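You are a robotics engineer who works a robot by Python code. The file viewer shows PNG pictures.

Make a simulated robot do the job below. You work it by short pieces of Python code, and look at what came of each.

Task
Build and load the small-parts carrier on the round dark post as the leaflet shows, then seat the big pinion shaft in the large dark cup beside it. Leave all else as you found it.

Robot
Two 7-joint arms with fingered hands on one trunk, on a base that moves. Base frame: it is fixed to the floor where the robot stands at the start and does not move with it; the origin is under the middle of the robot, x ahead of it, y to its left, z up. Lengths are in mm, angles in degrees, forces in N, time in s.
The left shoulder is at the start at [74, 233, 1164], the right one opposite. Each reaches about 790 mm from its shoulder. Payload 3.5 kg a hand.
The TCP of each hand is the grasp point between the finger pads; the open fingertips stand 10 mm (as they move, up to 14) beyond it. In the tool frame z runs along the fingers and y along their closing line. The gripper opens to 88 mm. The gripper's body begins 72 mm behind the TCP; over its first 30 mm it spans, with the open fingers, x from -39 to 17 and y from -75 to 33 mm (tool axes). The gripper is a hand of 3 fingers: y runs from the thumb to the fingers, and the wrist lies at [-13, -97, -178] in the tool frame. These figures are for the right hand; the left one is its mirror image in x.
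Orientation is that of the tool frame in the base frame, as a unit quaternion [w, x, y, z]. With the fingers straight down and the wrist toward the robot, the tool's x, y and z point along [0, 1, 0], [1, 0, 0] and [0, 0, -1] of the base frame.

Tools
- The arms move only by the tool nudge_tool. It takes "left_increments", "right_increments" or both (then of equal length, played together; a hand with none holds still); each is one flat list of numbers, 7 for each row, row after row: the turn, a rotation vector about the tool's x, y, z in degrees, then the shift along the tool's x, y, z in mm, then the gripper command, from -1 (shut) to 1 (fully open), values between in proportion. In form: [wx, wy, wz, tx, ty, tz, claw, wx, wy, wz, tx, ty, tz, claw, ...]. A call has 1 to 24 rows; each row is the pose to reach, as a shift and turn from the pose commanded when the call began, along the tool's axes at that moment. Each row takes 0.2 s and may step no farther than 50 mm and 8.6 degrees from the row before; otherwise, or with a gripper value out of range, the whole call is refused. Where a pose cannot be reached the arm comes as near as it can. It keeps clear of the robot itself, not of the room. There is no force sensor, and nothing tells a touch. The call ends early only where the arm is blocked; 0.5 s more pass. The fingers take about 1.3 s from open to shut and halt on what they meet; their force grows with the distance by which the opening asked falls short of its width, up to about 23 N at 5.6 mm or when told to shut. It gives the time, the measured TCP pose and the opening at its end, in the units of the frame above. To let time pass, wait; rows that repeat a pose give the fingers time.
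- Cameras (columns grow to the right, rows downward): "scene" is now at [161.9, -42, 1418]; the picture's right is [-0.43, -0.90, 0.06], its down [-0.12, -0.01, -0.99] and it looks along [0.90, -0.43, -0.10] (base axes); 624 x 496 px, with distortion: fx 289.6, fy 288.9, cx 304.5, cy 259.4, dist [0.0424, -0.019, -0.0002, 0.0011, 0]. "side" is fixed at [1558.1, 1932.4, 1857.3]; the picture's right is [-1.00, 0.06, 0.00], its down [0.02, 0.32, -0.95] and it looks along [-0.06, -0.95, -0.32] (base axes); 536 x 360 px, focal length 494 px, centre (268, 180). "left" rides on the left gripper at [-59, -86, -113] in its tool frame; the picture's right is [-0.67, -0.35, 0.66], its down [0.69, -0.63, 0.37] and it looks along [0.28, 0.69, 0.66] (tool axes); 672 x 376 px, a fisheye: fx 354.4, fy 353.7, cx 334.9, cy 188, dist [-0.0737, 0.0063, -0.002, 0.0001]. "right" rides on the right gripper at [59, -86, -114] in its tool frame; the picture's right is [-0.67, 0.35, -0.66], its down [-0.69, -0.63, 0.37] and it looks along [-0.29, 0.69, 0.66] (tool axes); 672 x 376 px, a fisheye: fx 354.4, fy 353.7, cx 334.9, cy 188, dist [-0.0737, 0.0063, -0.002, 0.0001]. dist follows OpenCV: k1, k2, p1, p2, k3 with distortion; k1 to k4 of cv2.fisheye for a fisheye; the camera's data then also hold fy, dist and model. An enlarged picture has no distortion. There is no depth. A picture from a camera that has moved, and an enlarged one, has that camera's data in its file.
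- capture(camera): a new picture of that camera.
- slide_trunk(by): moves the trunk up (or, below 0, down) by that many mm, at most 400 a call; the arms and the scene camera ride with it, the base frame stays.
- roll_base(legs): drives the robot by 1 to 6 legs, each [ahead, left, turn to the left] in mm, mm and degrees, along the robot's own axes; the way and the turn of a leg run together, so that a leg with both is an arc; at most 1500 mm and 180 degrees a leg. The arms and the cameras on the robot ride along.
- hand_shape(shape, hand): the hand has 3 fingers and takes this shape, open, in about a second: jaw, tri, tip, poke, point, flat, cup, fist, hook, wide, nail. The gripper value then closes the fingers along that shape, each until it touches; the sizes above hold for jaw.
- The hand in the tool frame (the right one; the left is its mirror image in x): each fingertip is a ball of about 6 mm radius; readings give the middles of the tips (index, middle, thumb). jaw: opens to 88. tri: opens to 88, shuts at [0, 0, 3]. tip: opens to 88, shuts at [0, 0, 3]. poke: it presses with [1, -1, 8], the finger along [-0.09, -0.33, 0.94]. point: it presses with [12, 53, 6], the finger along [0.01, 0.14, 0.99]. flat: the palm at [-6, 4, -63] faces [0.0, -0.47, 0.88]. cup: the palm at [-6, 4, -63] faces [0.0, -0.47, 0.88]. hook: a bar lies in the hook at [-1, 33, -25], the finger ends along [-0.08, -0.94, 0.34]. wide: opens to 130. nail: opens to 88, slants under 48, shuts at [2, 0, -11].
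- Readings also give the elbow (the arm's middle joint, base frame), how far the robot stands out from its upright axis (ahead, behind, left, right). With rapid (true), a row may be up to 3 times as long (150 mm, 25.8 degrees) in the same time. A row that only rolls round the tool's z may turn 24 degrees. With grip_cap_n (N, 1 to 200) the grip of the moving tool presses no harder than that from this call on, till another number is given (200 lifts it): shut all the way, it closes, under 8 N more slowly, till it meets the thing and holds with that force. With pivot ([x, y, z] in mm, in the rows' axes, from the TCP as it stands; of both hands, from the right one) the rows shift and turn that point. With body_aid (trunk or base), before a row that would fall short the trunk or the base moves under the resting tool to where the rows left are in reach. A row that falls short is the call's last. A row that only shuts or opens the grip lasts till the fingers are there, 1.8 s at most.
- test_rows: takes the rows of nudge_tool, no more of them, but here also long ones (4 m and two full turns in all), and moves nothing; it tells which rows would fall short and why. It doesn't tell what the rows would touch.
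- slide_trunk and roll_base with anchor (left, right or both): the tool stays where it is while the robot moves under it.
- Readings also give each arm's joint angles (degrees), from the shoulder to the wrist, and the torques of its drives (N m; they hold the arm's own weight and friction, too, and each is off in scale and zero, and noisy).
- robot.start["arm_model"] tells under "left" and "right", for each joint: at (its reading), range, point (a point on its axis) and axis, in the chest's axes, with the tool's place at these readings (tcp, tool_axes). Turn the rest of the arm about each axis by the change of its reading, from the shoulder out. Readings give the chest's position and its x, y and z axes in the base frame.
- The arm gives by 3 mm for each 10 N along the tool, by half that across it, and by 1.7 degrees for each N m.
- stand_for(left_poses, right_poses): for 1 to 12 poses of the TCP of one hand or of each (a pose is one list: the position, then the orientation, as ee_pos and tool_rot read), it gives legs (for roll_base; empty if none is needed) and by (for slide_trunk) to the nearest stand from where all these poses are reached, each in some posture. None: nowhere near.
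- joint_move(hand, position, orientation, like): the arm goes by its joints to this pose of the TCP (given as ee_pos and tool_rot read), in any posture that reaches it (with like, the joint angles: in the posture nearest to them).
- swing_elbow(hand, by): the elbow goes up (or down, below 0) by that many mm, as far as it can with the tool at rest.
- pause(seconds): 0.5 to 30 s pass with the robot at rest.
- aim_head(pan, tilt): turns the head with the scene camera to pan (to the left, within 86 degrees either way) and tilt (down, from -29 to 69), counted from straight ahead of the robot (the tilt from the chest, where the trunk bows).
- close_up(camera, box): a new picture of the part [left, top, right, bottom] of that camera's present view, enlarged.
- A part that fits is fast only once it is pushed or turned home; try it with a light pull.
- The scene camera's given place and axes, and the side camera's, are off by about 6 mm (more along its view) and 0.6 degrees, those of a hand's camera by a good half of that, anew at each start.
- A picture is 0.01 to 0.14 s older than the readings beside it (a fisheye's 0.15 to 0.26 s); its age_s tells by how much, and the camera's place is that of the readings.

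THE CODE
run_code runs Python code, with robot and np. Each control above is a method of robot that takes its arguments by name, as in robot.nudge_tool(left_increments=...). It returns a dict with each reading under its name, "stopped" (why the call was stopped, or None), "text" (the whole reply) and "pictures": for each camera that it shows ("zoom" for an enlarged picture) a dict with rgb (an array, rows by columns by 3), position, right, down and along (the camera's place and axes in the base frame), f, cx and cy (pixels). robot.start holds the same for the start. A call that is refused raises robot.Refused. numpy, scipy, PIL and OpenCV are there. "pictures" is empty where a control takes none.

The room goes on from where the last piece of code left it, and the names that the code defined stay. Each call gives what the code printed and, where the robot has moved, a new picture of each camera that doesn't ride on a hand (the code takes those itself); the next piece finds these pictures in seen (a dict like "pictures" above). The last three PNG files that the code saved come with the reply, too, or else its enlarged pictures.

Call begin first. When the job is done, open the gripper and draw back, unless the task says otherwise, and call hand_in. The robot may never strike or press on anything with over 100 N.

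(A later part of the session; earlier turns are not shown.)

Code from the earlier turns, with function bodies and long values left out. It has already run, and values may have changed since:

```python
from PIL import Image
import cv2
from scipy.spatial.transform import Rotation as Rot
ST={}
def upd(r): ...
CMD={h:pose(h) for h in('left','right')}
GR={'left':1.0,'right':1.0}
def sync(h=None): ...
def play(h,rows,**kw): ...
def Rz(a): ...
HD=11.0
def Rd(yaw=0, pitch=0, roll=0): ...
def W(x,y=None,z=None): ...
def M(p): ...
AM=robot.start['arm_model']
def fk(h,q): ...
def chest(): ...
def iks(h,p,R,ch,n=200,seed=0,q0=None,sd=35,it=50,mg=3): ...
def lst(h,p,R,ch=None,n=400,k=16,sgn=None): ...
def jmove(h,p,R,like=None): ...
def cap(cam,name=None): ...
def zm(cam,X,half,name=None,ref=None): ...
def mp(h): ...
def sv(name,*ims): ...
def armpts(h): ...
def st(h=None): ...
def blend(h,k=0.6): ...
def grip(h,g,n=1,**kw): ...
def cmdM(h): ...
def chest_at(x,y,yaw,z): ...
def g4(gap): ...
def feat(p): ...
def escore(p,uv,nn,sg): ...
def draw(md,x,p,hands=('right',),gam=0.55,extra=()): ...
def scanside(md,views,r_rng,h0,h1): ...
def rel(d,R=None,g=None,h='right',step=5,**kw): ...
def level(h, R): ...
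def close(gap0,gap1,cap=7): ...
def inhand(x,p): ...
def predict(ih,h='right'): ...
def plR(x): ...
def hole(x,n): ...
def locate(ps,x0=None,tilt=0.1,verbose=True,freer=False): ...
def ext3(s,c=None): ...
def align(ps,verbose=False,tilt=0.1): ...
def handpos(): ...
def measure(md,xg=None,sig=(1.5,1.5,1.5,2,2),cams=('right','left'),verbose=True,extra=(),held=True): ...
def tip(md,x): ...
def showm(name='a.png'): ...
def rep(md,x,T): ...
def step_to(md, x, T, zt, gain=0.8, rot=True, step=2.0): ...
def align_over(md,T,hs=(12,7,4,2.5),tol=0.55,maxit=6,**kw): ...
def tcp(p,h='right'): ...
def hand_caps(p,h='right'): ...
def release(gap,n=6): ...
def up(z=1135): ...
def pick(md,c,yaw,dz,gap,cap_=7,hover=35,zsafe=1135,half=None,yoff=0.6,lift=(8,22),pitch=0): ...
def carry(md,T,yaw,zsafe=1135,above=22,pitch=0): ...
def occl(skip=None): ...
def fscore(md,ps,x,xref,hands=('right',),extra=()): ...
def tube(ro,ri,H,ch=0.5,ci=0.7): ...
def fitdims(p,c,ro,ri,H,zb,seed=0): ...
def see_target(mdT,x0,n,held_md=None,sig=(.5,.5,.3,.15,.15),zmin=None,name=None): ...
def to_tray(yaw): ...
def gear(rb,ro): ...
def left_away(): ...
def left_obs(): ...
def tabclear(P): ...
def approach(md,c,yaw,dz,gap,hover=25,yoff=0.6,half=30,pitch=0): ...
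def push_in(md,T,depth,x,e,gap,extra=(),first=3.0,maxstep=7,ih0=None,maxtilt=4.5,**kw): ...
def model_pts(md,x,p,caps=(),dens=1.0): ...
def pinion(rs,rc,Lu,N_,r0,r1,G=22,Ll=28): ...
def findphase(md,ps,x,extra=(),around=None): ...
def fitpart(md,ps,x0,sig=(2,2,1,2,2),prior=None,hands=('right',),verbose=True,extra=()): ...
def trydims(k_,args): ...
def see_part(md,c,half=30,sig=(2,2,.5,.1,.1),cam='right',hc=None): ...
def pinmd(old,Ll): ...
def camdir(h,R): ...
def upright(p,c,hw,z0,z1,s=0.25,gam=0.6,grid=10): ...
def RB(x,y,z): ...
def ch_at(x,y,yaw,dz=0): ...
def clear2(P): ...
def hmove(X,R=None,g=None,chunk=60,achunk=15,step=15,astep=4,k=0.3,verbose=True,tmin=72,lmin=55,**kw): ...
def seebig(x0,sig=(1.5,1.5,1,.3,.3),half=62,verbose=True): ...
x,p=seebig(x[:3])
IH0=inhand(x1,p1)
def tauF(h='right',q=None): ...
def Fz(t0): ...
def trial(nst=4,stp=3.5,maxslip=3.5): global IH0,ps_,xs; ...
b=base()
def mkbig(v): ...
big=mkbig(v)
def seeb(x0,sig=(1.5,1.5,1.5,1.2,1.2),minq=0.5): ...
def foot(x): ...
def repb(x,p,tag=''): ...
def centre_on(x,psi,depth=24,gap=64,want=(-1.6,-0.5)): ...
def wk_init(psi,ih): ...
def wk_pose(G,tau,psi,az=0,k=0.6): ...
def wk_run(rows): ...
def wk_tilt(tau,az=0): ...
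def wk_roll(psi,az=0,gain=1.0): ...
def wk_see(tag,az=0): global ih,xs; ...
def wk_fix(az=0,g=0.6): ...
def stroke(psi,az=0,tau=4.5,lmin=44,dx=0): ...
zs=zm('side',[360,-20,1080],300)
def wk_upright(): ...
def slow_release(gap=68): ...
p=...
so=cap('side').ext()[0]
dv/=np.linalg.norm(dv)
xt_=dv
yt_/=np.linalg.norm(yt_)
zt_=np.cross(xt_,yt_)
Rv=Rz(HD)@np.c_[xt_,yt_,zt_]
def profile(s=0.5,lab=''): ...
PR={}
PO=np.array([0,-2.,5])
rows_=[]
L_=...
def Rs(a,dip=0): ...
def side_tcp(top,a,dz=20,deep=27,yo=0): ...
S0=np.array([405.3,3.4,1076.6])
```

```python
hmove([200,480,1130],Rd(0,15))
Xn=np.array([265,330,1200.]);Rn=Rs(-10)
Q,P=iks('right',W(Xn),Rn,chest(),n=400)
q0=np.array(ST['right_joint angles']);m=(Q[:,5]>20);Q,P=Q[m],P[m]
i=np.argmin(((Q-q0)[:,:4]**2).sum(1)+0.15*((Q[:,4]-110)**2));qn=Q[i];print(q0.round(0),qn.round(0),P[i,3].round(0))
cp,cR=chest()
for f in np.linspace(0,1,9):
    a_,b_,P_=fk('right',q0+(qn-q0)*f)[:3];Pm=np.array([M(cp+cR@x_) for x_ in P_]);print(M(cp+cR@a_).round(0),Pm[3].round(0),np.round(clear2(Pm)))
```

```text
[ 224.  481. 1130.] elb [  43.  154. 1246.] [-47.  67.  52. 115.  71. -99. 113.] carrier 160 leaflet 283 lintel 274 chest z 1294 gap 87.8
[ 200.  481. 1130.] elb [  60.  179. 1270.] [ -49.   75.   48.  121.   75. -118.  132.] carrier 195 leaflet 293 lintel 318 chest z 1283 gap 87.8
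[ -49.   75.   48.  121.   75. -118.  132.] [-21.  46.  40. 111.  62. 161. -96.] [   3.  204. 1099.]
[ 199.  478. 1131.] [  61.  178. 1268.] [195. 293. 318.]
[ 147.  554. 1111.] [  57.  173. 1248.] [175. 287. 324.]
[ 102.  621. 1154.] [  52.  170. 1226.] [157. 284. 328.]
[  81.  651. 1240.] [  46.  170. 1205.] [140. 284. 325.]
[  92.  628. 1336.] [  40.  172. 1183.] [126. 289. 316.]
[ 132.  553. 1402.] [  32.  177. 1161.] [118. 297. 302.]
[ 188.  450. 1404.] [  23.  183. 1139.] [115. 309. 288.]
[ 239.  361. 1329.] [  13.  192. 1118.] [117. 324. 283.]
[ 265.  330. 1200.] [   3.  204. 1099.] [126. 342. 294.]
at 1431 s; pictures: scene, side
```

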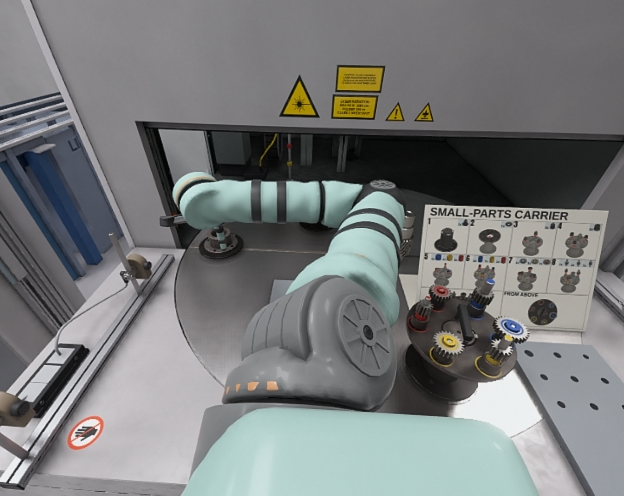

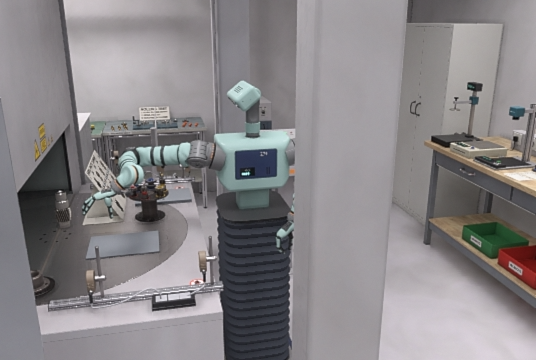

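```python
lst('right',W(Xn),Rn,chest(),k=30)
print(np.round(AM['right']['axis'],2),AM['right']['at'])
```

```text
[ 11.  19.  64. 112. -51. -93. 163.] [ -99.  357. 1013.] [ 107.  456. 1187.]
[  9.  20.  62. 112. -47. -97. 166.] [ -93.  344. 1013.] [ 107.  456. 1187.]
[   5.   22.   59.  112.  -43. -102.  169.] [ -84.  327. 1015.] [ 107.  456. 1187.]
[   5.   22.   59.  112.  -43. -102.  169.] [ -84.  327. 1015.] [ 107.  456. 1187.]
[   5.   22.   59.  112.  -42. -102.  169.] [ -83.  326. 1015.] [ 107.  456. 1187.]
[ 24.  14.  75. 112. -66. -74. 154.] [-126.  421. 1023.] [ 107.  456. 1187.]
[  -9.   33.   48.  111.  -16. -129. -169.] [ -38.  253. 1045.] [ 107.  456. 1187.]
[ 39.  12.  88. 112. -82. -53. 148.] [-148.  489. 1058.] [ 107.  456. 1187.]
[ -21.   46.   40.  111.   24. -161. -133.] [   2.  204. 1098.] [ 107.  456. 1187.]
[  57.   14.  104.  112. -107.  -31.  150.] [-156.  553. 1124.] [ 107.  456. 1187.]
[  79.   24.  123.  112.  159.  -17. -135.] [-138.  597. 1242.] [ 107.  456. 1187.]
[  90.   33.  132.  111.  124.  -30. -101.] [-115.  595. 1307.] [ 107.  456. 1187.]
[  27.  120.  -78.  112.  110. -146.  -62.] [  53.  284. 1411.] [ 107.  456. 1187.]
[ -13.  125.  -45.  111.  109. -130.  -67.] [  41.  321. 1432.] [ 107.  456. 1187.]
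[ 151.   92.  144.  108.  104. -123.  -68.] [  39.  351. 1446.] [ 107.  456. 1187.]
[  9.  20.  62. 112.  74.  96. -73.] [ -93.  344. 1013.] [ 107.  456. 1187.]
[ 26.  13.  77. 112.  73.  71. -66.] [-130.  431. 1027.] [ 107.  456. 1187.]
[-14.  38.  44. 111.  70. 140. -86.] [ -21.  230. 1065.] [ 107.  456. 1187.]
[-21.  46.  40. 111.  62. 161. -96.] [   3.  204. 1099.] [ 107.  456. 1187.]
[-21.  46.  40. 111.  62. 161. -96.] [   3.  204. 1099.] [ 107.  456. 1187.]
[ 56.  14. 104. 112.  58.  31. -46.] [-156.  552. 1122.] [ 107.  456. 1187.]
[ 65.  17. 111. 112.  40.  21. -28.] [-153.  576. 1165.] [ 107.  456. 1187.]
[ 73.  20. 118. 112.   6.  16.   5.] [-146.  591. 1207.] [ 107.  456. 1187.]
[ 79.  24. 123. 112. -26.  17.  34.] [-139.  597. 1238.] [ 107.  456. 1187.]
[ 94.  36. 134. 111. -80.  35.  67.] [-105.  589. 1329.] [ 107.  456. 1187.]
[ -20.  127.  -41.  111. -161.  126.   22.] [  36.  332. 1436.] [ 107.  456. 1187.]
[ -20.  127.  -41.  111. -161.  126.   22.] [  36.  332. 1436.] [ 107.  456. 1187.]
[ -20.  127.  -41.  111. -161.  126.   22.] [  36.  332. 1436.] [ 107.  456. 1187.]
[ -20.  127.  -41.  111. -161.  126.   22.] [  36.  332. 1436.] [ 107.  456. 1187.]
[ -20.  127.  -41.  111. -161.  126.   22.] [  36.  332. 1436.] [ 107.  456. 1187.]
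[ -20.  127.  -41.  111. -161.  126.   22.] [  36.  332. 1436.] [ 107.  456. 1187.]
[ -31.  131.  -34.  110. -151.  118.   29.] [  25.  357. 1444.] [ 107.  456. 1187.]
[ -48.  143.  -30.  109. -131.   98.   43.] [  -6.  417. 1449.] [ 107.  456. 1187.]
[[-0.   -0.96  0.3 ]
 [ 0.14 -0.29 -0.95]
 [ 0.28 -0.9   0.32]
 [-0.75 -0.    0.66]
 [ 0.37  0.82  0.43]
 [ 0.16  0.82 -0.55]
 [ 0.71  0.   -0.7 ]] [97.79, 90.5, -46.5, 120.01, -123.95, 112.55, -161.42]
at 1431 s; pictures: none, as the robot has not moved
```

```python
Xn=np.array([320,270,1180.]);Rn=Rs(-15)
Q,P=iks('right',W(Xn),Rn,chest(),n=600)
m=(Q[:,5]>20)&(Q[:,5]<110)&(Q[:,1]<80);Q,P=Q[m],P[m];i=np.argmin(abs(Q[:,0]-8));qn=Q[i];q0=np.array(ST['right_joint angles']);print(qn.round(0),P[i,3].round(0))
cp,cR=chest();WP=[]
for f in np.linspace(0,1,9):
    q=q0+(qn-q0)*f;a_,b_,P_=fk('right',q)[:3];Pm=np.array([M(cp+cR@x_) for x_ in P_]);t=M(cp+cR@a_);print(t.round(0),Pm[3].round(0),Pm[5].round(0),np.round(clear2(Pm)));WP.append((t,cR@b_,q,clear2(Pm)))
if all(c[0]>110 and c[2]>120 and t[0]<350 and t[2]>1050 and t[1]<700 for t,_,_,c in WP):
    for t,R_,q,c in WP[2::2]:
        r=jmove('right',W(t),R_,like=q);st('right');print(np.round(clear2(armpts('right'))))
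        if r['stopped']: break
```

```text
[ 10.  25.  74.  99.  78.  85. -62.] [ -68.  344. 1026.]
[ 199.  478. 1131.] [  61.  178. 1268.] [  60.  465. 1278.] [195. 293. 318.]
[ 174.  543. 1139.] [  55.  174. 1232.] [  83.  453. 1297.] [164. 285. 304.]
[ 158.  598. 1196.] [  47.  178. 1195.] [ 105.  436. 1307.] [140. 287. 289.]
[ 162.  617. 1284.] [  36.  190. 1157.] [ 126.  419. 1306.] [130. 302. 272.]
[ 190.  585. 1371.] [  22.  210. 1121.] [ 145.  403. 1295.] [134. 323. 251.]
[ 237.  506. 1422.] [   4.  237. 1089.] [ 160.  392. 1273.] [155. 343. 228.]
[ 287.  403. 1409.] [ -16.  269. 1061.] [ 171.  388. 1244.] [161. 368. 210.]
[ 322.  312. 1322.] [ -41.  305. 1040.] [ 176.  393. 1207.] [140. 362. 211.]
[ 320.  270. 1180.] [ -68.  344. 1026.] [ 173.  410. 1167.] [126. 359. 247.]
right [ 156.4  598.2 1196.8] err [-1.4  0.2  0.8] rerr [ 0.  -0.1 -0.1] gap 87.8 elb [  51.  160. 1243.] q [-45.  68.  56. 116.  73. -57.  88.] pil 658
[162. 283. 291.]
right [ 190.2  584.5 1371.1] err [-0.1 -0.8  0.2] rerr [-0.2 -0.1  0.3] gap 87.8 elb [  36.  146. 1223.] q [-45.  63.  59. 109. 106.  13.   8.] pil 653
[133. 279. 251.]
right [ 286.9  403.3 1409.2] err [-0.2  0.3 -0.2] rerr [-0.1  0.2 -0.3] gap 87.8 elb [  33.  135. 1219.] q [-48.  62.  52. 103.  88.  90. -22.] pil 648
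[127. 272. 210.]
right [ 320.8  269.8 1179.1] err [ 0.8 -0.2 -0.8] rerr [-0.2  0.   0.1] gap 87.8 elb [ -70.  343. 1028.] q [  9.  25.  74.  99.  78.  84. -62.] pil 690
[128. 356. 248.]
at 1438 s; pictures: scene, side
```

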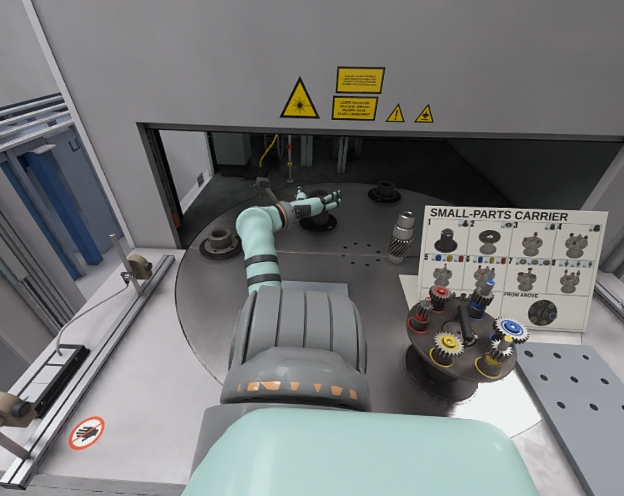

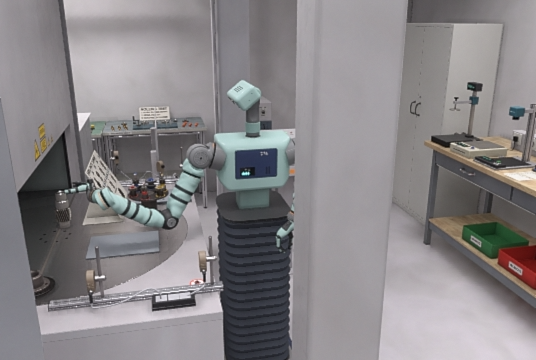

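```python
A_=-15;Rg=Rs(A_);Rm=Rz(-HD)@Rg
pre=side_tcp(S0,A_,dz=19,deep=-50,yo=-2);print(pre)
hmove([355,200,1100],Rg,chunk=45,tmin=85)
hmove([355,110,pre[2]],Rg,chunk=45,tmin=85)
hmove(pre,Rg,chunk=35,tmin=85,lmin=60);upd(robot.pause(seconds=.5))
b=cap('right');p=zm('right',S0+[0,0,-50],85,ref=b);x=fitpart(big,[p],np.r_[S0,0,0],sig=(2,2,2,.3,.3));print(inhand(x,p))
zs=zm('scene',[370,30,1010],200);sv('a.png',b.rgb,draw(big,x,p));sv('b.png',zs.rgb)
```

```text
[ 356.49   14.41 1057.6 ]
[ 331.  246. 1154.] elb [ -70.  319. 1023.] [  5.  24.  76.  95.  81.  82. -56.] carrier 124 leaflet 332 lintel 254 chest z 1286 gap 87.8
[ 345.  222. 1128.] elb [ -69.  297. 1026.] [  2.  25.  76.  90.  84.  80. -49.] carrier 125 leaflet 309 lintel 261 chest z 1286 gap 87.8
[ 355.  199. 1100.] elb [ -67.  282. 1025.] [ -2.  25.  77.  84.  86.  78. -42.] carrier 126 leaflet 291 lintel 274 chest z 1286 gap 87.8
[ 356.  170. 1084.] elb [ -74.  260. 1024.] [ -5.  24.  78.  83.  88.  75. -38.] carrier 122 leaflet 267 lintel 286 chest z 1286 gap 87.8
[ 353.  141. 1073.] elb [ -78.  242. 1026.] [ -9.  24.  80.  82.  91.  73. -35.] carrier 118 leaflet 245 lintel 296 chest z 1285 gap 87.8
[ 354.  111. 1057.] elb [ -78.  221. 1028.] [-12.  24.  80.  78.  93.  70. -30.] carrier 115 leaflet 226 lintel 308 chest z 1285 gap 87.8
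[ 355.   78. 1058.] elb [ -75.  205. 1032.] [-15.  24.  82.  76.  97.  66. -28.] carrier 108 leaflet 199 lintel 306 chest z 1285 gap 87.8
[ 355.   46. 1057.] elb [ -82.  188. 1039.] [-19.  24.  83.  74.  99.  63. -25.] carrier 86 leaflet 177 lintel 308 chest z 1285 gap 87.8
[ 357.   15. 1057.] elb [ -79.  169. 1044.] [-22.  25.  84.  71. 102.  60. -22.] carrier 64 leaflet 156 lintel 307 chest z 1285 gap 87.8
Traceback (most recent call last):
  File "code177", line 5, in <module>
    hmove(pre,Rg,chunk=35,tmin=85,lmin=60);upd(robot.pause(seconds=.5))
    ~~~~~^^^^^^^^^^^^^^^^^^^^^^^^^^^^^^^^^
  File "code145", line 19, in hmove
    if c[0]<tmin or c[1]<lmin or c[2]<50: raise RuntimeError('hmove clearance %s'%(c,))
                                          ^^^^^^^^^^^^^^^^^^^^^^^^^^^^^^^^^^^^^^^^^^^^^
RuntimeError: hmove clearance (np.float64(63.875468862450475), np.float64(156.32544760706557), np.float64(306.5201312892368))
at 1448 s; pictures: scene, side
```

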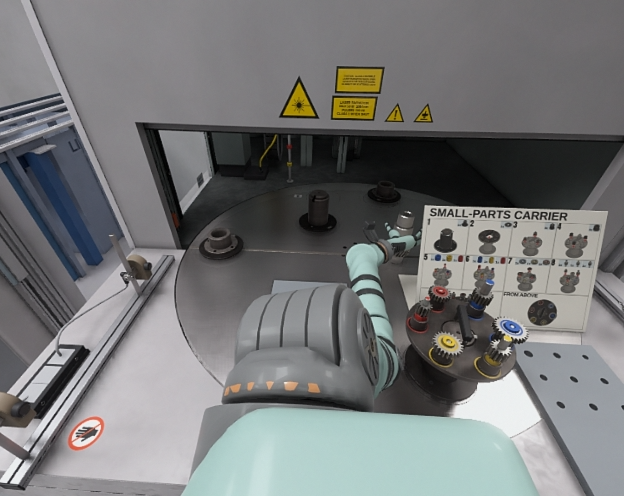

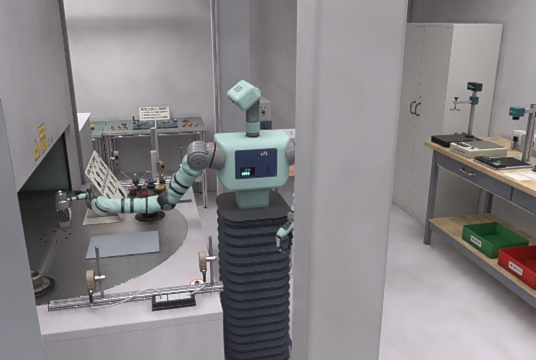

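```python
hmove([355,120,1057],Rg,chunk=55,tmin=60)
def plan(y0,zc,a,bx=None,pts=None):
    bx=-463+0.027*(y0-285) if bx is None else bx;out=[]
    for X in (pts or [side_tcp(S0,a,19,-40),side_tcp(S0,a,19,27),side_tcp(S0,a,19,27)+[0,0,20]]):
        Q,P=iks('right',W(X),Rs(a),chest_at(bx,y0,88.45,zc),n=150,q0=[-10,40,85,60,100,60,-30],sd=15)
        if not len(Q): out.append(None);continue
        i=np.argmin(abs(Q[:,2]-84));out.append((int(Q[i,3]),P[i,3].round(0).tolist(),int(clear2(P[i])[0])))
    print(y0,zc,a,out)
for y0,zc in((285,1285),(350,1240),(380,1210),(420,1190)):
    for a in(-15,-25): plan(y0,zc,a)
```

```text
[ 356.   67. 1057.] elb [ -80.  199. 1037.] [-16.  24.  82.  75.  97.  65. -27.] carrier 102 leaflet 192 lintel 307 chest z 1285 gap 87.8
[ 355.  120. 1058.] elb [ -78.  230. 1031.] [-11.  24.  80.  78.  92.  70. -30.] carrier 114 leaflet 235 lintel 308 chest z 1285 gap 87.8
285 1285 -15 [(66, [-66.0, 173.0, 1057.0], 67), (27, [17.0, 196.0, 1129.0], 109), (36, [8.0, 187.0, 1122.0], 100)]
285 1285 -25 [(57, [-37.0, 200.0, 1066.0], 101), None, None]
350 1240 -15 [(64, [-65.0, 191.0, 1050.0], 76), (14, [34.0, 243.0, 1136.0], 143), (28, [17.0, 224.0, 1121.0], 125)]
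350 1240 -25 [(57, [-36.0, 217.0, 1054.0], 109), None, None]
380 1210 -15 [(62, [-63.0, 202.0, 1047.0], 81), None, (15, [33.0, 258.0, 1131.0], 151)]
380 1210 -25 [(56, [-35.0, 226.0, 1049.0], 113), None, None]
420 1190 -15 [(54, [-57.0, 229.0, 1056.0], 99), None, None]
420 1190 -25 [(49, [-30.0, 252.0, 1057.0], 130), None, None]
at 1451 s; pictures: scene, side
```

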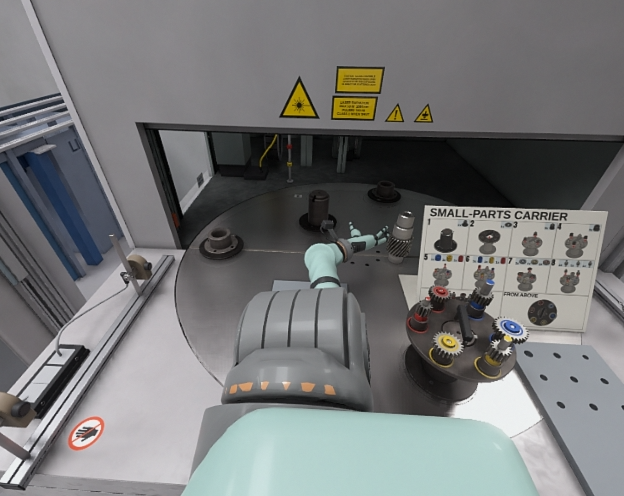

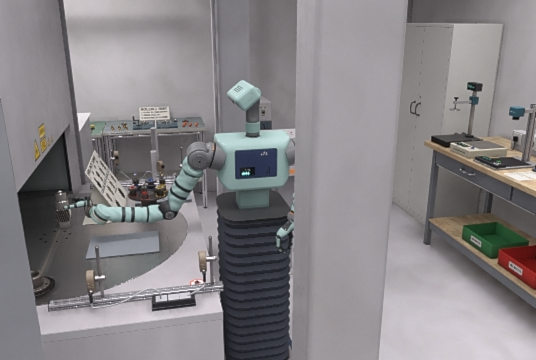

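```python
hmove([375,110,1057.6],Rs(-22),chunk=55,tmin=85)
upd(robot.slide_trunk(by=-40.,anchor='right'));sync('left');blend('right',1);st('right');print(np.round(clear2(armpts('right'))))
pre=side_tcp(S0,-27,dz=19,deep=-48,yo=-2)
hmove(pre+[-6,45,0],Rs(-27),chunk=40,tmin=85)
hmove(pre,Rs(-27),chunk=25,tmin=80,lmin=60);upd(robot.pause(seconds=.5))
b=cap('right');p=zm('right',S0+[0,0,-50],85,ref=b);x=fitpart(big,[p],np.r_[S0,0,0],sig=(2,2,2,.3,.3));print(inhand(x,p))
zs=zm('scene',[370,30,1010],200);sv('a.png',b.rgb,draw(big,x,p));sv('b.png',zs.rgb)
```

```text
[ 373.  110. 1057.] elb [ -43.  247. 1046.] [ -8.  31.  81.  66.  85.  76. -28.] carrier 128 leaflet 232 lintel 290 chest z 1287 gap 87.8
right [ 373.5  110.3 1057.3] err [0. 0. 0.] rerr [ 0. -0. -0.] gap 87.8 elb [ -42.  247. 1008.] q [ -8.  32.  84.  73.  89.  76. -36.] pil 690
[ 99. 234. 293.]
[ 365.   89. 1057.] elb [ -43.  241. 1006.] [ -8.  31.  86.  73.  88.  77. -37.] carrier 99 leaflet 221 lintel 295 chest z 1243 gap 87.8
[ 355.   70. 1059.] elb [ -45.  237. 1006.] [ -9.  31.  88.  74.  88.  78. -37.] carrier 100 leaflet 207 lintel 295 chest z 1243 gap 87.8
[ 358.   45. 1057.] elb [ -40.  223. 1012.] [-12.  32.  89.  71.  90.  76. -35.] carrier 103 leaflet 189 lintel 295 chest z 1243 gap 87.8
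[ 362.   23. 1058.] elb [ -42.  211. 1016.] [-14.  33.  90.  68.  92.  73. -33.] carrier 107 leaflet 172 lintel 294 chest z 1243 gap 87.8
fit [ 402.38    3.5  1075.25   -0.31   -0.15] score 267 [(468, 566, 0.074)]
(array([18.11, -3.47, 46.03]), array([ 1.  , -0.01, -0.  ]))
at 1457 s; pictures: scene, side, a.png, b.png
```

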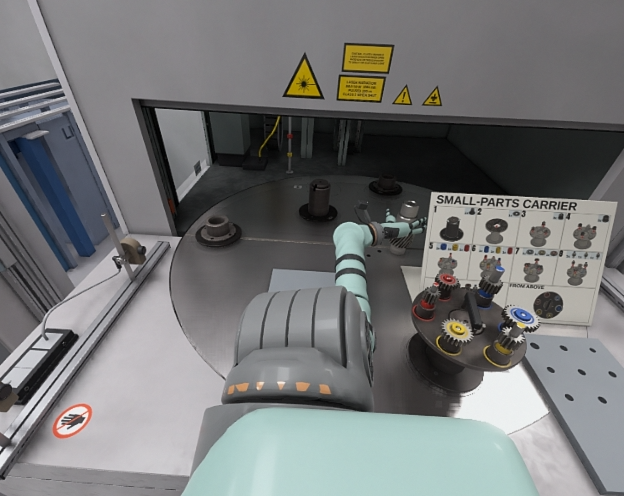

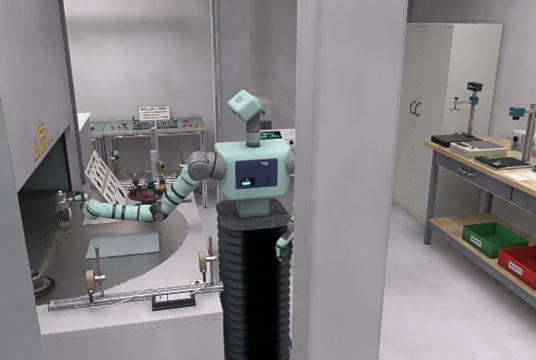

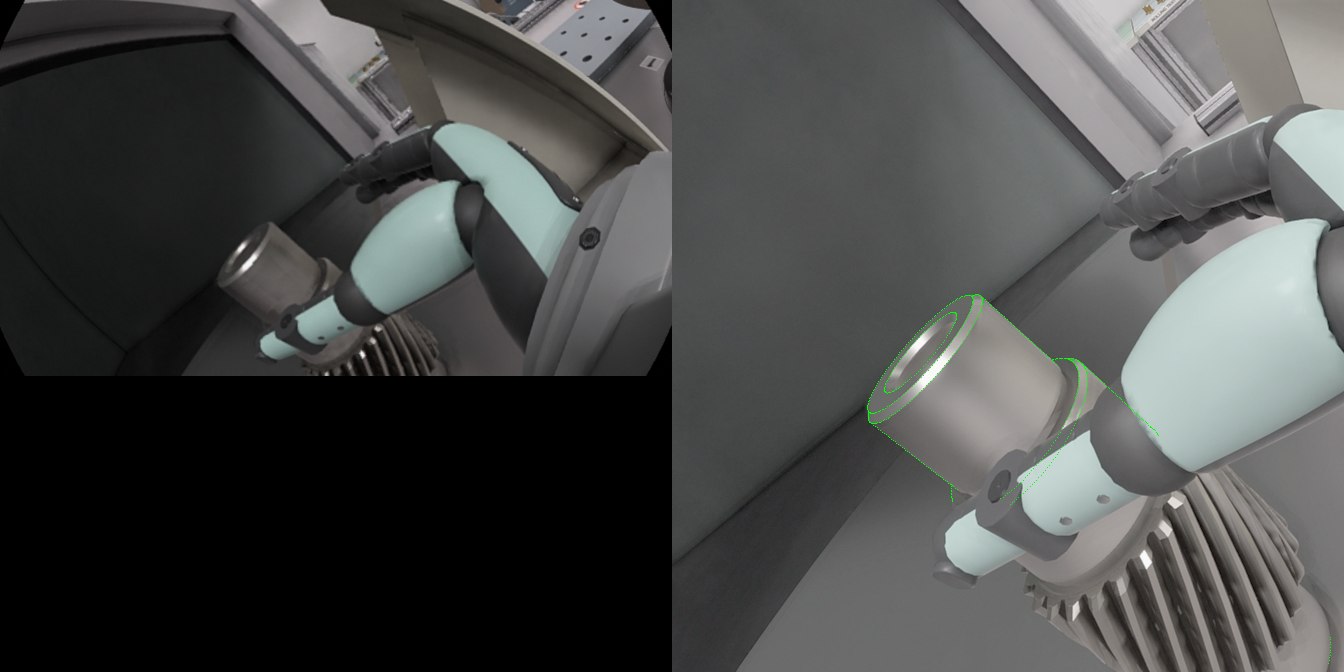

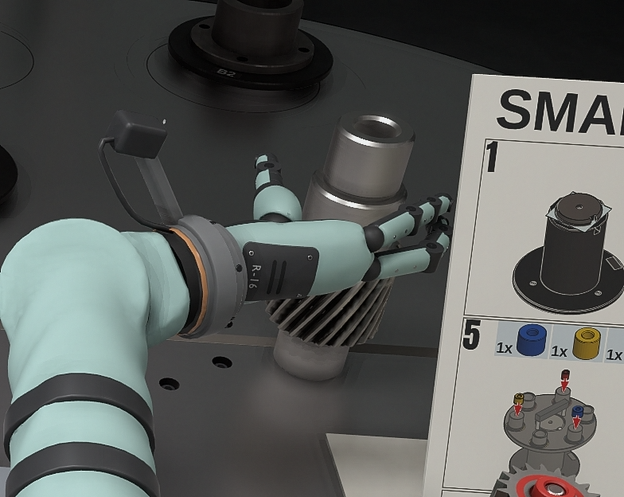

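```python
S0=np.array([403.8,3.2,1075.5])
hmove(side_tcp(S0,-25,20,-10,-1.5),Rs(-25),chunk=40,step=8,tmin=80)
hmove(side_tcp(S0,-19,20,18,-1.5),Rs(-19),chunk=40,step=5,astep=2,tmin=80);upd(robot.pause(seconds=.5))
def sees(x0,sig=(1.5,1.5,1.5,.5,.5),half=48):
    x0=np.r_[x0,0,0][:5];p=zm('right',x0[:3]+[0,0,-15],half);x=fitpart(big,[p],x0,sig=sig,verbose=False);seeb.q=fitpart.q[0];return x,p
xs,p=sees(S0);ih=repb(xs,p,'side')
zs=zm('scene',[390,10,1030],130);sv('a.png',draw(big,xs,p),zs.rgb)
```

```text
[ 393.    5. 1057.] elb [ -15.  201. 1048.] [-17.  40.  90.  55.  94.  68. -24.] carrier 101 leaflet 158 lintel 281 chest z 1243 gap 87.8
[ 419.   -5. 1055.] elb [  -0.  190. 1069.] [-21.  44.  89.  46.  98.  58. -16.] carrier 91 leaflet 149 lintel 277 chest z 1243 gap 87.8
side top [ 403.7    2.8 1073.9] lean [-0.2  0.2] foot [404.1   2.3 899.9] ih [ 19.7  -3.5 -18.1] gap 87.8 q (320, 481, 0.041) clr 91 149 277
at 1460 s; pictures: scene, side, a.png
```

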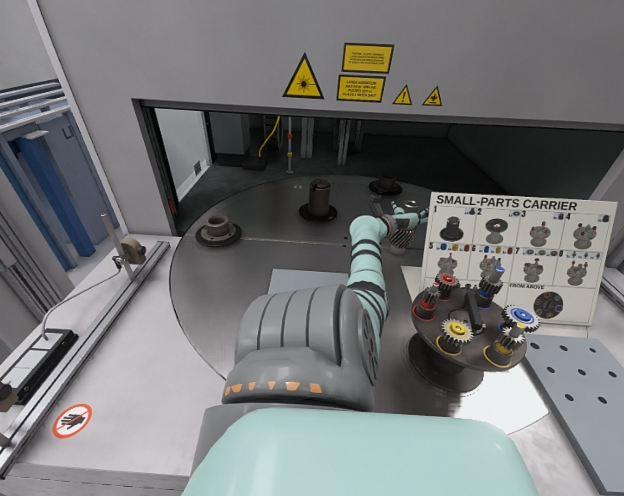

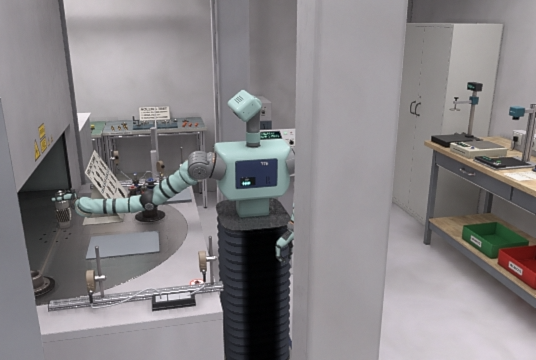

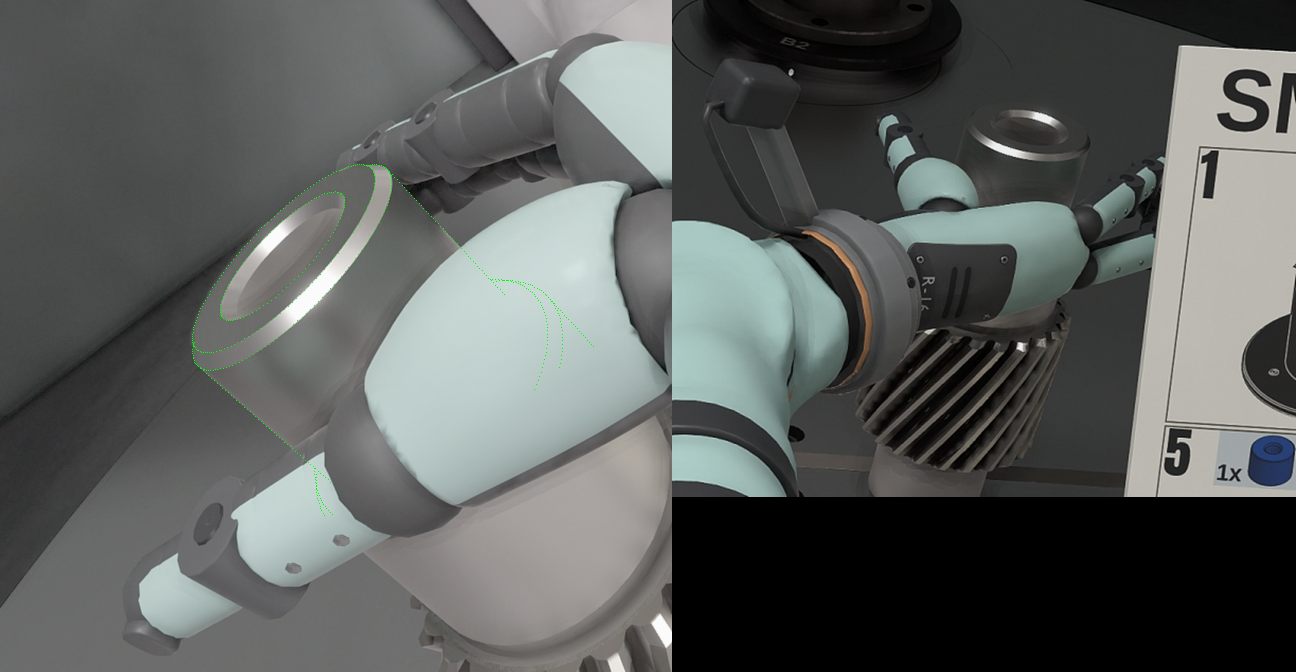

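```python
Rm=Rz(-HD)@CMD['right'][1];rel(Rm@np.array([-0.5,-1.2,9]),step=3);upd(robot.pause(seconds=.5));T0=np.array(ST['right_joint torques'])
xs,p=sees(xs);ih=repb(xs,p,'deep')
play('right',[(CMD['right'][0],CMD['right'][1],g4(g)) for g in (76,64,56,48,42)],grip_cap_n=6);upd(robot.pause(seconds=.7))
xs,p=sees(xs);ih=repb(xs,p,'42');print(ST['right_fingertips'])
grip('right',-1,grip_cap_n=6);upd(robot.pause(seconds=1))
xs,p=sees(xs,sig=(2,2,1,1,1));ih=repb(xs,p,'cap6');print(ST['right_fingertips'],Fz(T0).round(1))
zs=zm('scene',[390,10,1030],130);zs2=zm('side',[390,10,1000],200);sv('a.png',draw(big,xs,p),zs.rgb);sv('b.png',zs2.rgb)
```

```text
deep top [ 402.1    4.7 1075.1] lean [-0.1  0.2] foot [402.5   4.  901.1] ih [ 19.3  -1.9 -27.5] gap 87.8 q (328, 468, 0.038) clr 98 150 274
42 top [ 402.1    4.7 1075.1] lean [-0.2  0.2] foot [402.5   3.9 901.1] ih [ 19.3  -1.9 -27.6] gap 42.3 q (316, 430, 0.04) clr 98 150 274
[[4.9, 26.3, 4.2], [-9.4, 28.5, 3.6], [0.3, -27.0, 2.9]]
cap6 top [ 404.9    4.5 1074.6] lean [-0.3  0.1] foot [405.9   4.1 900.6] ih [ 19.5  -2.3 -28.4] gap 20.7 q (324, 406, 0.045) clr 98 148 272
[[5.7, 14.8, 3.5], [-8.7, 8.1, 3.4], [-0.2, -17.6, 2.5]] [-1.8  1.2  0. ]
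at 1474 s; pictures: scene, side, a.png, b.png
```

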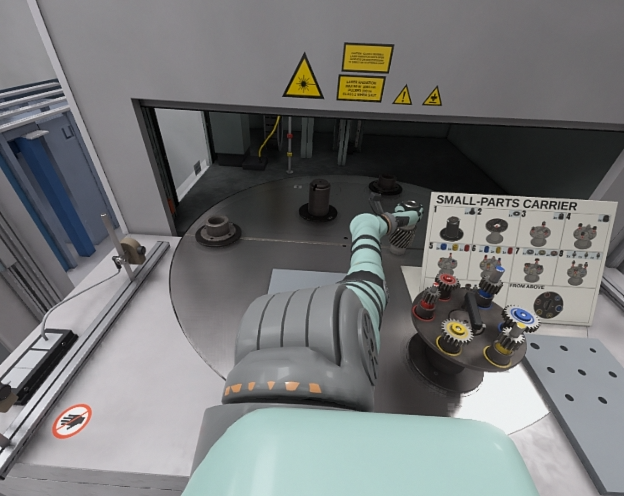

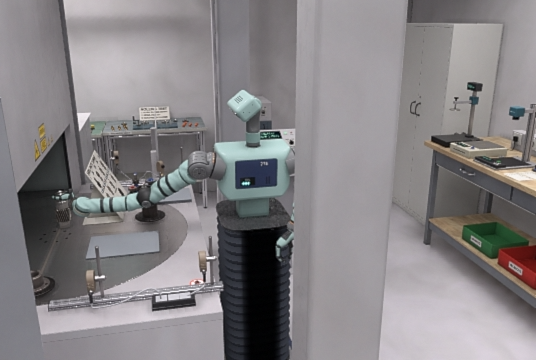

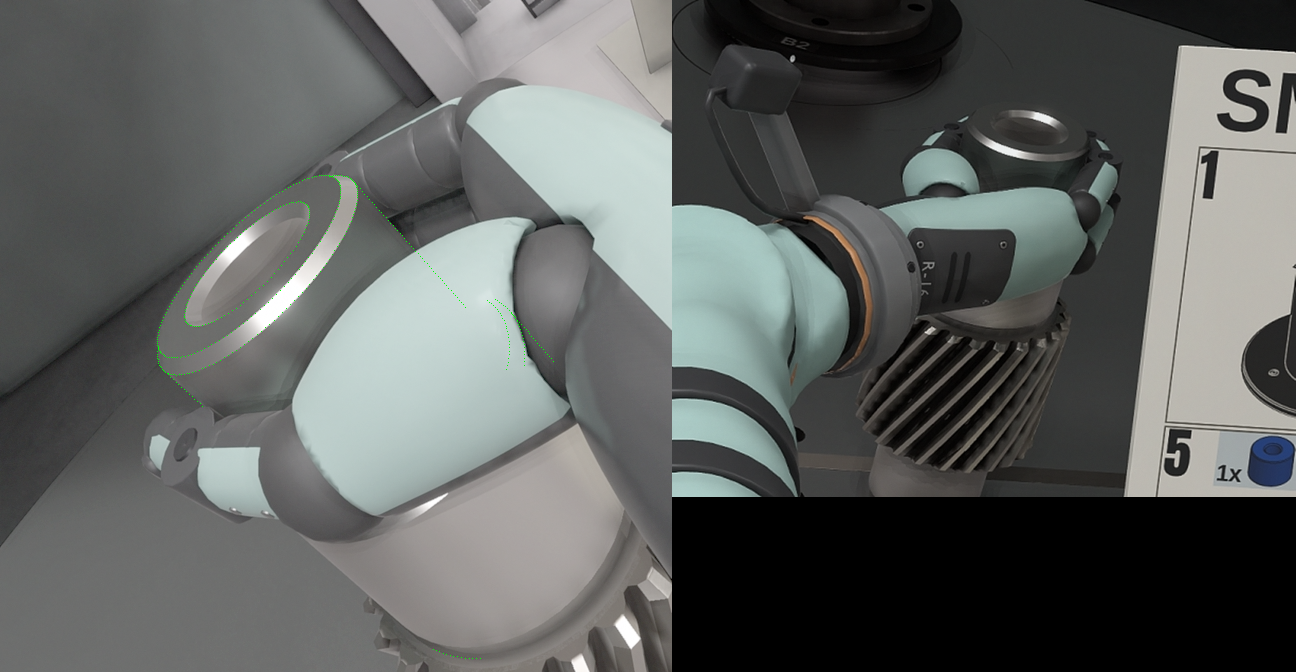

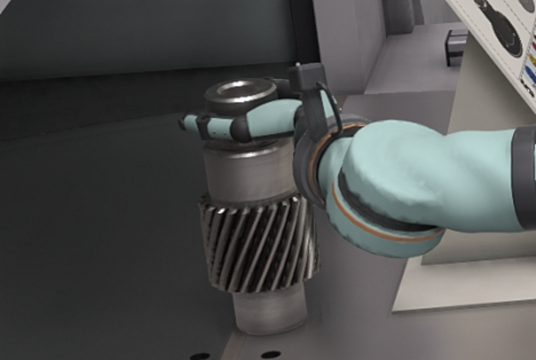

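```python
for cp in (12,20,200):
    grip('right',-1,grip_cap_n=cp);upd(robot.pause(seconds=1.0))
    xs,p=sees(xs,sig=(2,2,1,1,1));ih=repb(xs,p,'cap%d'%cp);print('   ',ST['right_fingertips'],Fz(T0).round(1))
    if np.hypot(*xs[3:])>3: break
sv('a.png',draw(big,xs,p))
```

```text
cap12 top [ 404.9    4.5 1074.5] lean [-0.3  0.1] foot [405.9   4.2 900.5] ih [ 19.3  -2.4 -28.6] gap 19.1 q (325, 398, 0.046) clr 98 148 272
    [[5.1, 14.0, 2.0], [-8.9, 7.3, 3.2], [-0.2, -17.5, 1.2]] [-2.8  2.4 -0.9]
cap20 top [ 402.     4.1 1074.4] lean [-0.3  0.2] foot [402.9   3.3 900.4] ih [ 19.2  -1.6 -29.4] gap 18.9 q (305, 387, 0.04) clr 99 149 271
    [[3.7, 13.5, 2.5], [-8.0, 5.2, 2.8], [0.4, -15.1, 1.4]] [-5.4  1.7 -0.5]
cap200 top [ 401.6    4.4 1074.5] lean [-0.4  0.2] foot [402.9   3.8 900.5] ih [ 19.4  -1.7 -29.8] gap 18.7 q (314, 387, 0.043) clr 99 149 272
    [[4.3, 13.1, 2.5], [-9.5, 5.9, 1.6], [0.4, -15.1, 1.4]] [-3.7  0.7 -0.6]
at 1479 s; pictures: scene, side, a.png
```

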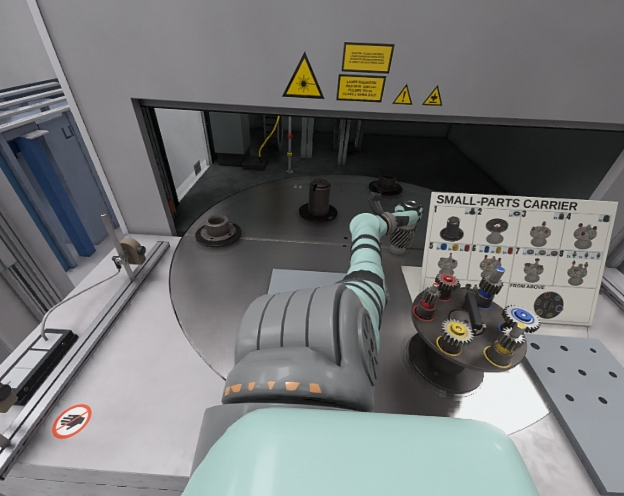

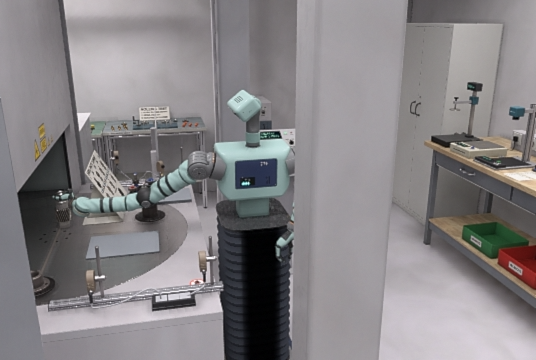

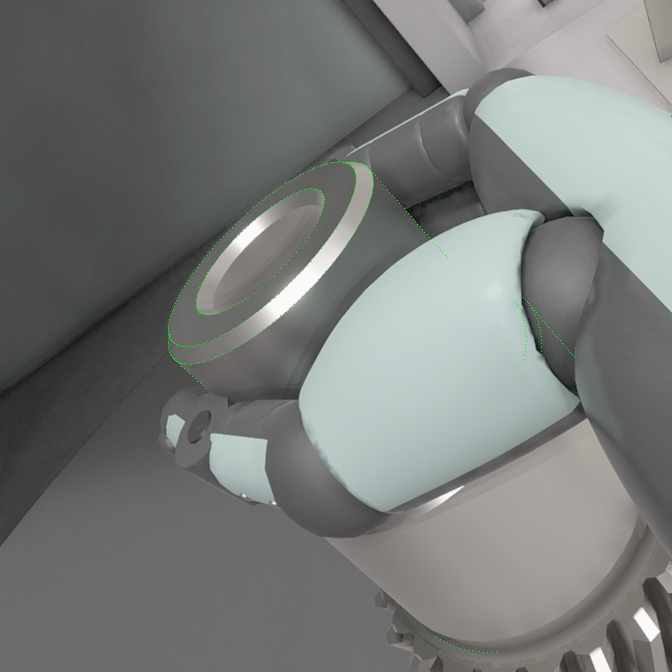

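```python
def trial2(nst=4,stp=3.,maxslip=3.5):
    global xs,p,ih
    for i in range(nst):
        rel([0,0,stp],step=1.2);upd(robot.pause(seconds=.7))
        t,R_=mp('right');xg=np.r_[t+R_@ih[0],xs[3:]];xg[2]-=stp*.4
        xs,p=sees(xg,sig=(1.2,1.2,1.8,1.2,1.2));ih=repb(xs,p,str(i))
        print('    sag',(t-cmdM('right')).round(1),ST['right_fingertips'],'F',Fz(T0).round(1))
        if IH0[0][0]-ih[0][0]>maxslip or np.hypot(*xs[3:])>5: break
IH0=ih;trial2()
zs2=zm('side',[390,10,1000],200);sv('a.png',draw(big,xs,p),zs2.rgb)
```

```text
0 top [ 401.6    4.9 1075.2] lean [-0.7  0.4] foot [403.7   3.8 901.2] ih [ 19.   -1.7 -30. ] gap 18.6 q (321, 388, 0.042) clr 99 149 271
    sag [ 2.5 -1.9 -1.8] [[4.3, 13.1, 2.5], [-9.5, 5.9, 1.6], [0.4, -15.1, 1.4]] F [-1.2 -0.2  3.2]
1 top [ 402.2    4.9 1075.5] lean [-0.8  0.4] foot [404.6   3.7 901.5] ih [ 18.4  -1.7 -30.2] gap 18.4 q (327, 388, 0.047) clr 98 149 271
    sag [ 1.4 -0.3 -4.4] [[4.3, 13.1, 2.5], [-9.5, 5.9, 1.6], [-0.6, -15.2, 0.2]] F [ 2.  -2.   7.3]
2 top [ 399.6    3.4 1075.7] lean [-1.3  1. ] foot [403.5   0.5 901.8] ih [ 15.   -1.1 -33.6] gap 16.8 q (294, 380, 0.059) clr 96 146 268
    sag [ 2.7 -2.9 -4.5] [[5.2, 10.1, 1.1], [-9.2, 3.2, 1.3], [-2.0, -13.0, 0.4]] F [ 2.2 -1.  15. ]
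at 1483 s; pictures: scene, side, a.png
```

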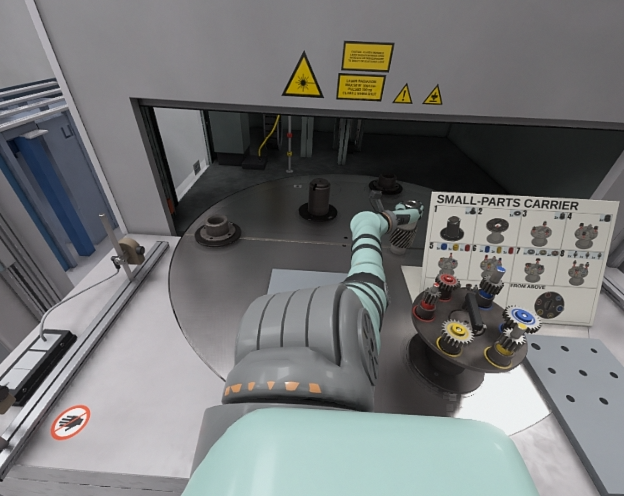

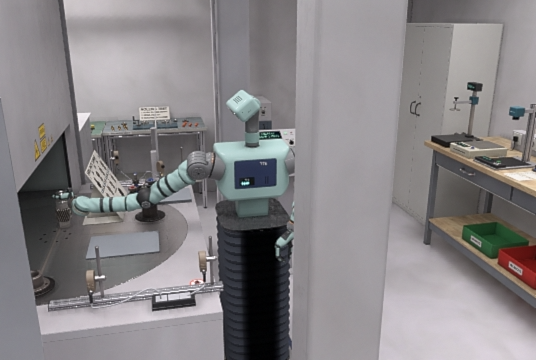

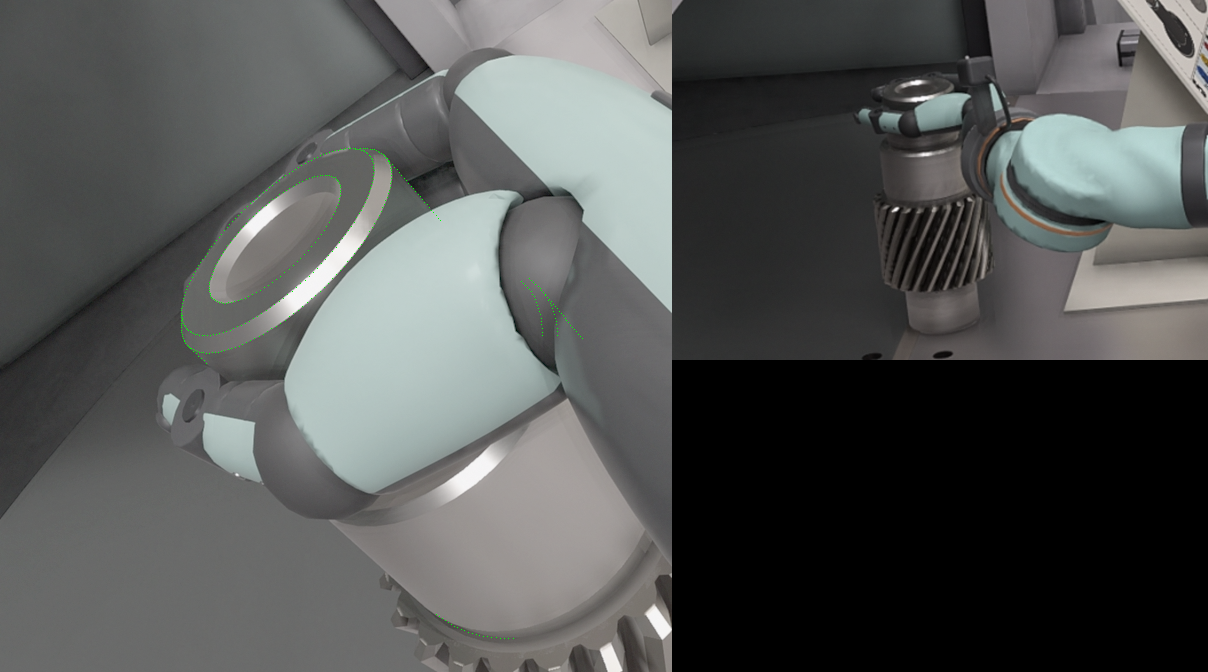

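```python
def side_release(gap=60):
    g0=ST['right_finger_gap']
    play('right',[(CMD['right'][0],CMD['right'][1],g4(g)) for g in np.linspace(max(g0-6,0),g0+14,10)]);upd(robot.pause(seconds=.7));release(gap)
Rm=Rz(-HD)@CMD['right'][1]
rel(np.array([0,0,-5])+Rm@np.array([0,0,2.5]),step=1.2);upd(robot.pause(seconds=.5))
side_release(52);xs,p=sees(np.r_[402.5,4,1074.8,0,0]);ih=repb(xs,p,'open')
d=Rm@(ih[0]-np.array([20.5,-1.5,-35.5]));print(d);rel(d,step=2);upd(robot.pause(seconds=.7));T0=np.array(ST['right_joint torques'])
xs,p=sees(xs);ih=repb(xs,p,'deep');i1=draw(big,xs,p)
grip('right',-1,grip_cap_n=6);upd(robot.pause(seconds=1));xs,p=sees(xs,sig=(2,2,1,1,1));ih=repb(xs,p,'cap6');print(ST['right_fingertips'],Fz(T0).round(1))
grip('right',-1,grip_cap_n=200);upd(robot.pause(seconds=1.5));xs,p=sees(xs,sig=(2,2,1,1,1));ih=repb(xs,p,'full');print(ST['right_fingertips'],Fz(T0).round(1))
zs=zm('scene',[390,10,1030],130);sv('a.png',i1,draw(big,xs,p));sv('b.png',zs.rgb)
```

```text
open top [ 403.6    3.8 1075.1] lean [-0.1  0.2] foot [404.1   3.1 901.1] ih [ 16.5  -1.6 -29.8] gap 50.0 q (315, 425, 0.038) clr 98 146 270
[ 5.45 -1.79 -4.01]
deep top [ 404.3    2.5 1073.9] lean [-0.2  0.3] foot [405.    1.6 899.9] ih [ 19.6  -0.6 -35.6] gap 50.0 q (320, 448, 0.041) clr 106 150 271
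cap6 top [ 404.4    2.4 1073.9] lean [-0.3  0.4] foot [405.3   1.3 899.9] ih [ 19.5  -0.6 -35.8] gap 17.9 q (307, 382, 0.043) clr 106 150 271
[[4.7, 16.4, 1.8], [-8.5, 4.4, 1.8], [0.5, -14.2, 1.4]] [-0.4  0.8 -0.5]
full top [ 404.1    3.1 1075.3] lean [-0.2  0.5] foot [404.6   1.5 901.3] ih [ 20.   -0.8 -36.5] gap 16.3 q (306, 372, 0.043) clr 106 151 271
[[4.6, 11.5, 1.5], [-9.3, 1.5, 1.3], [0.2, -10.5, 0.0]] [-6.7  3.5  0.8]
at 1499 s; pictures: scene, side, a.png, b.png
```

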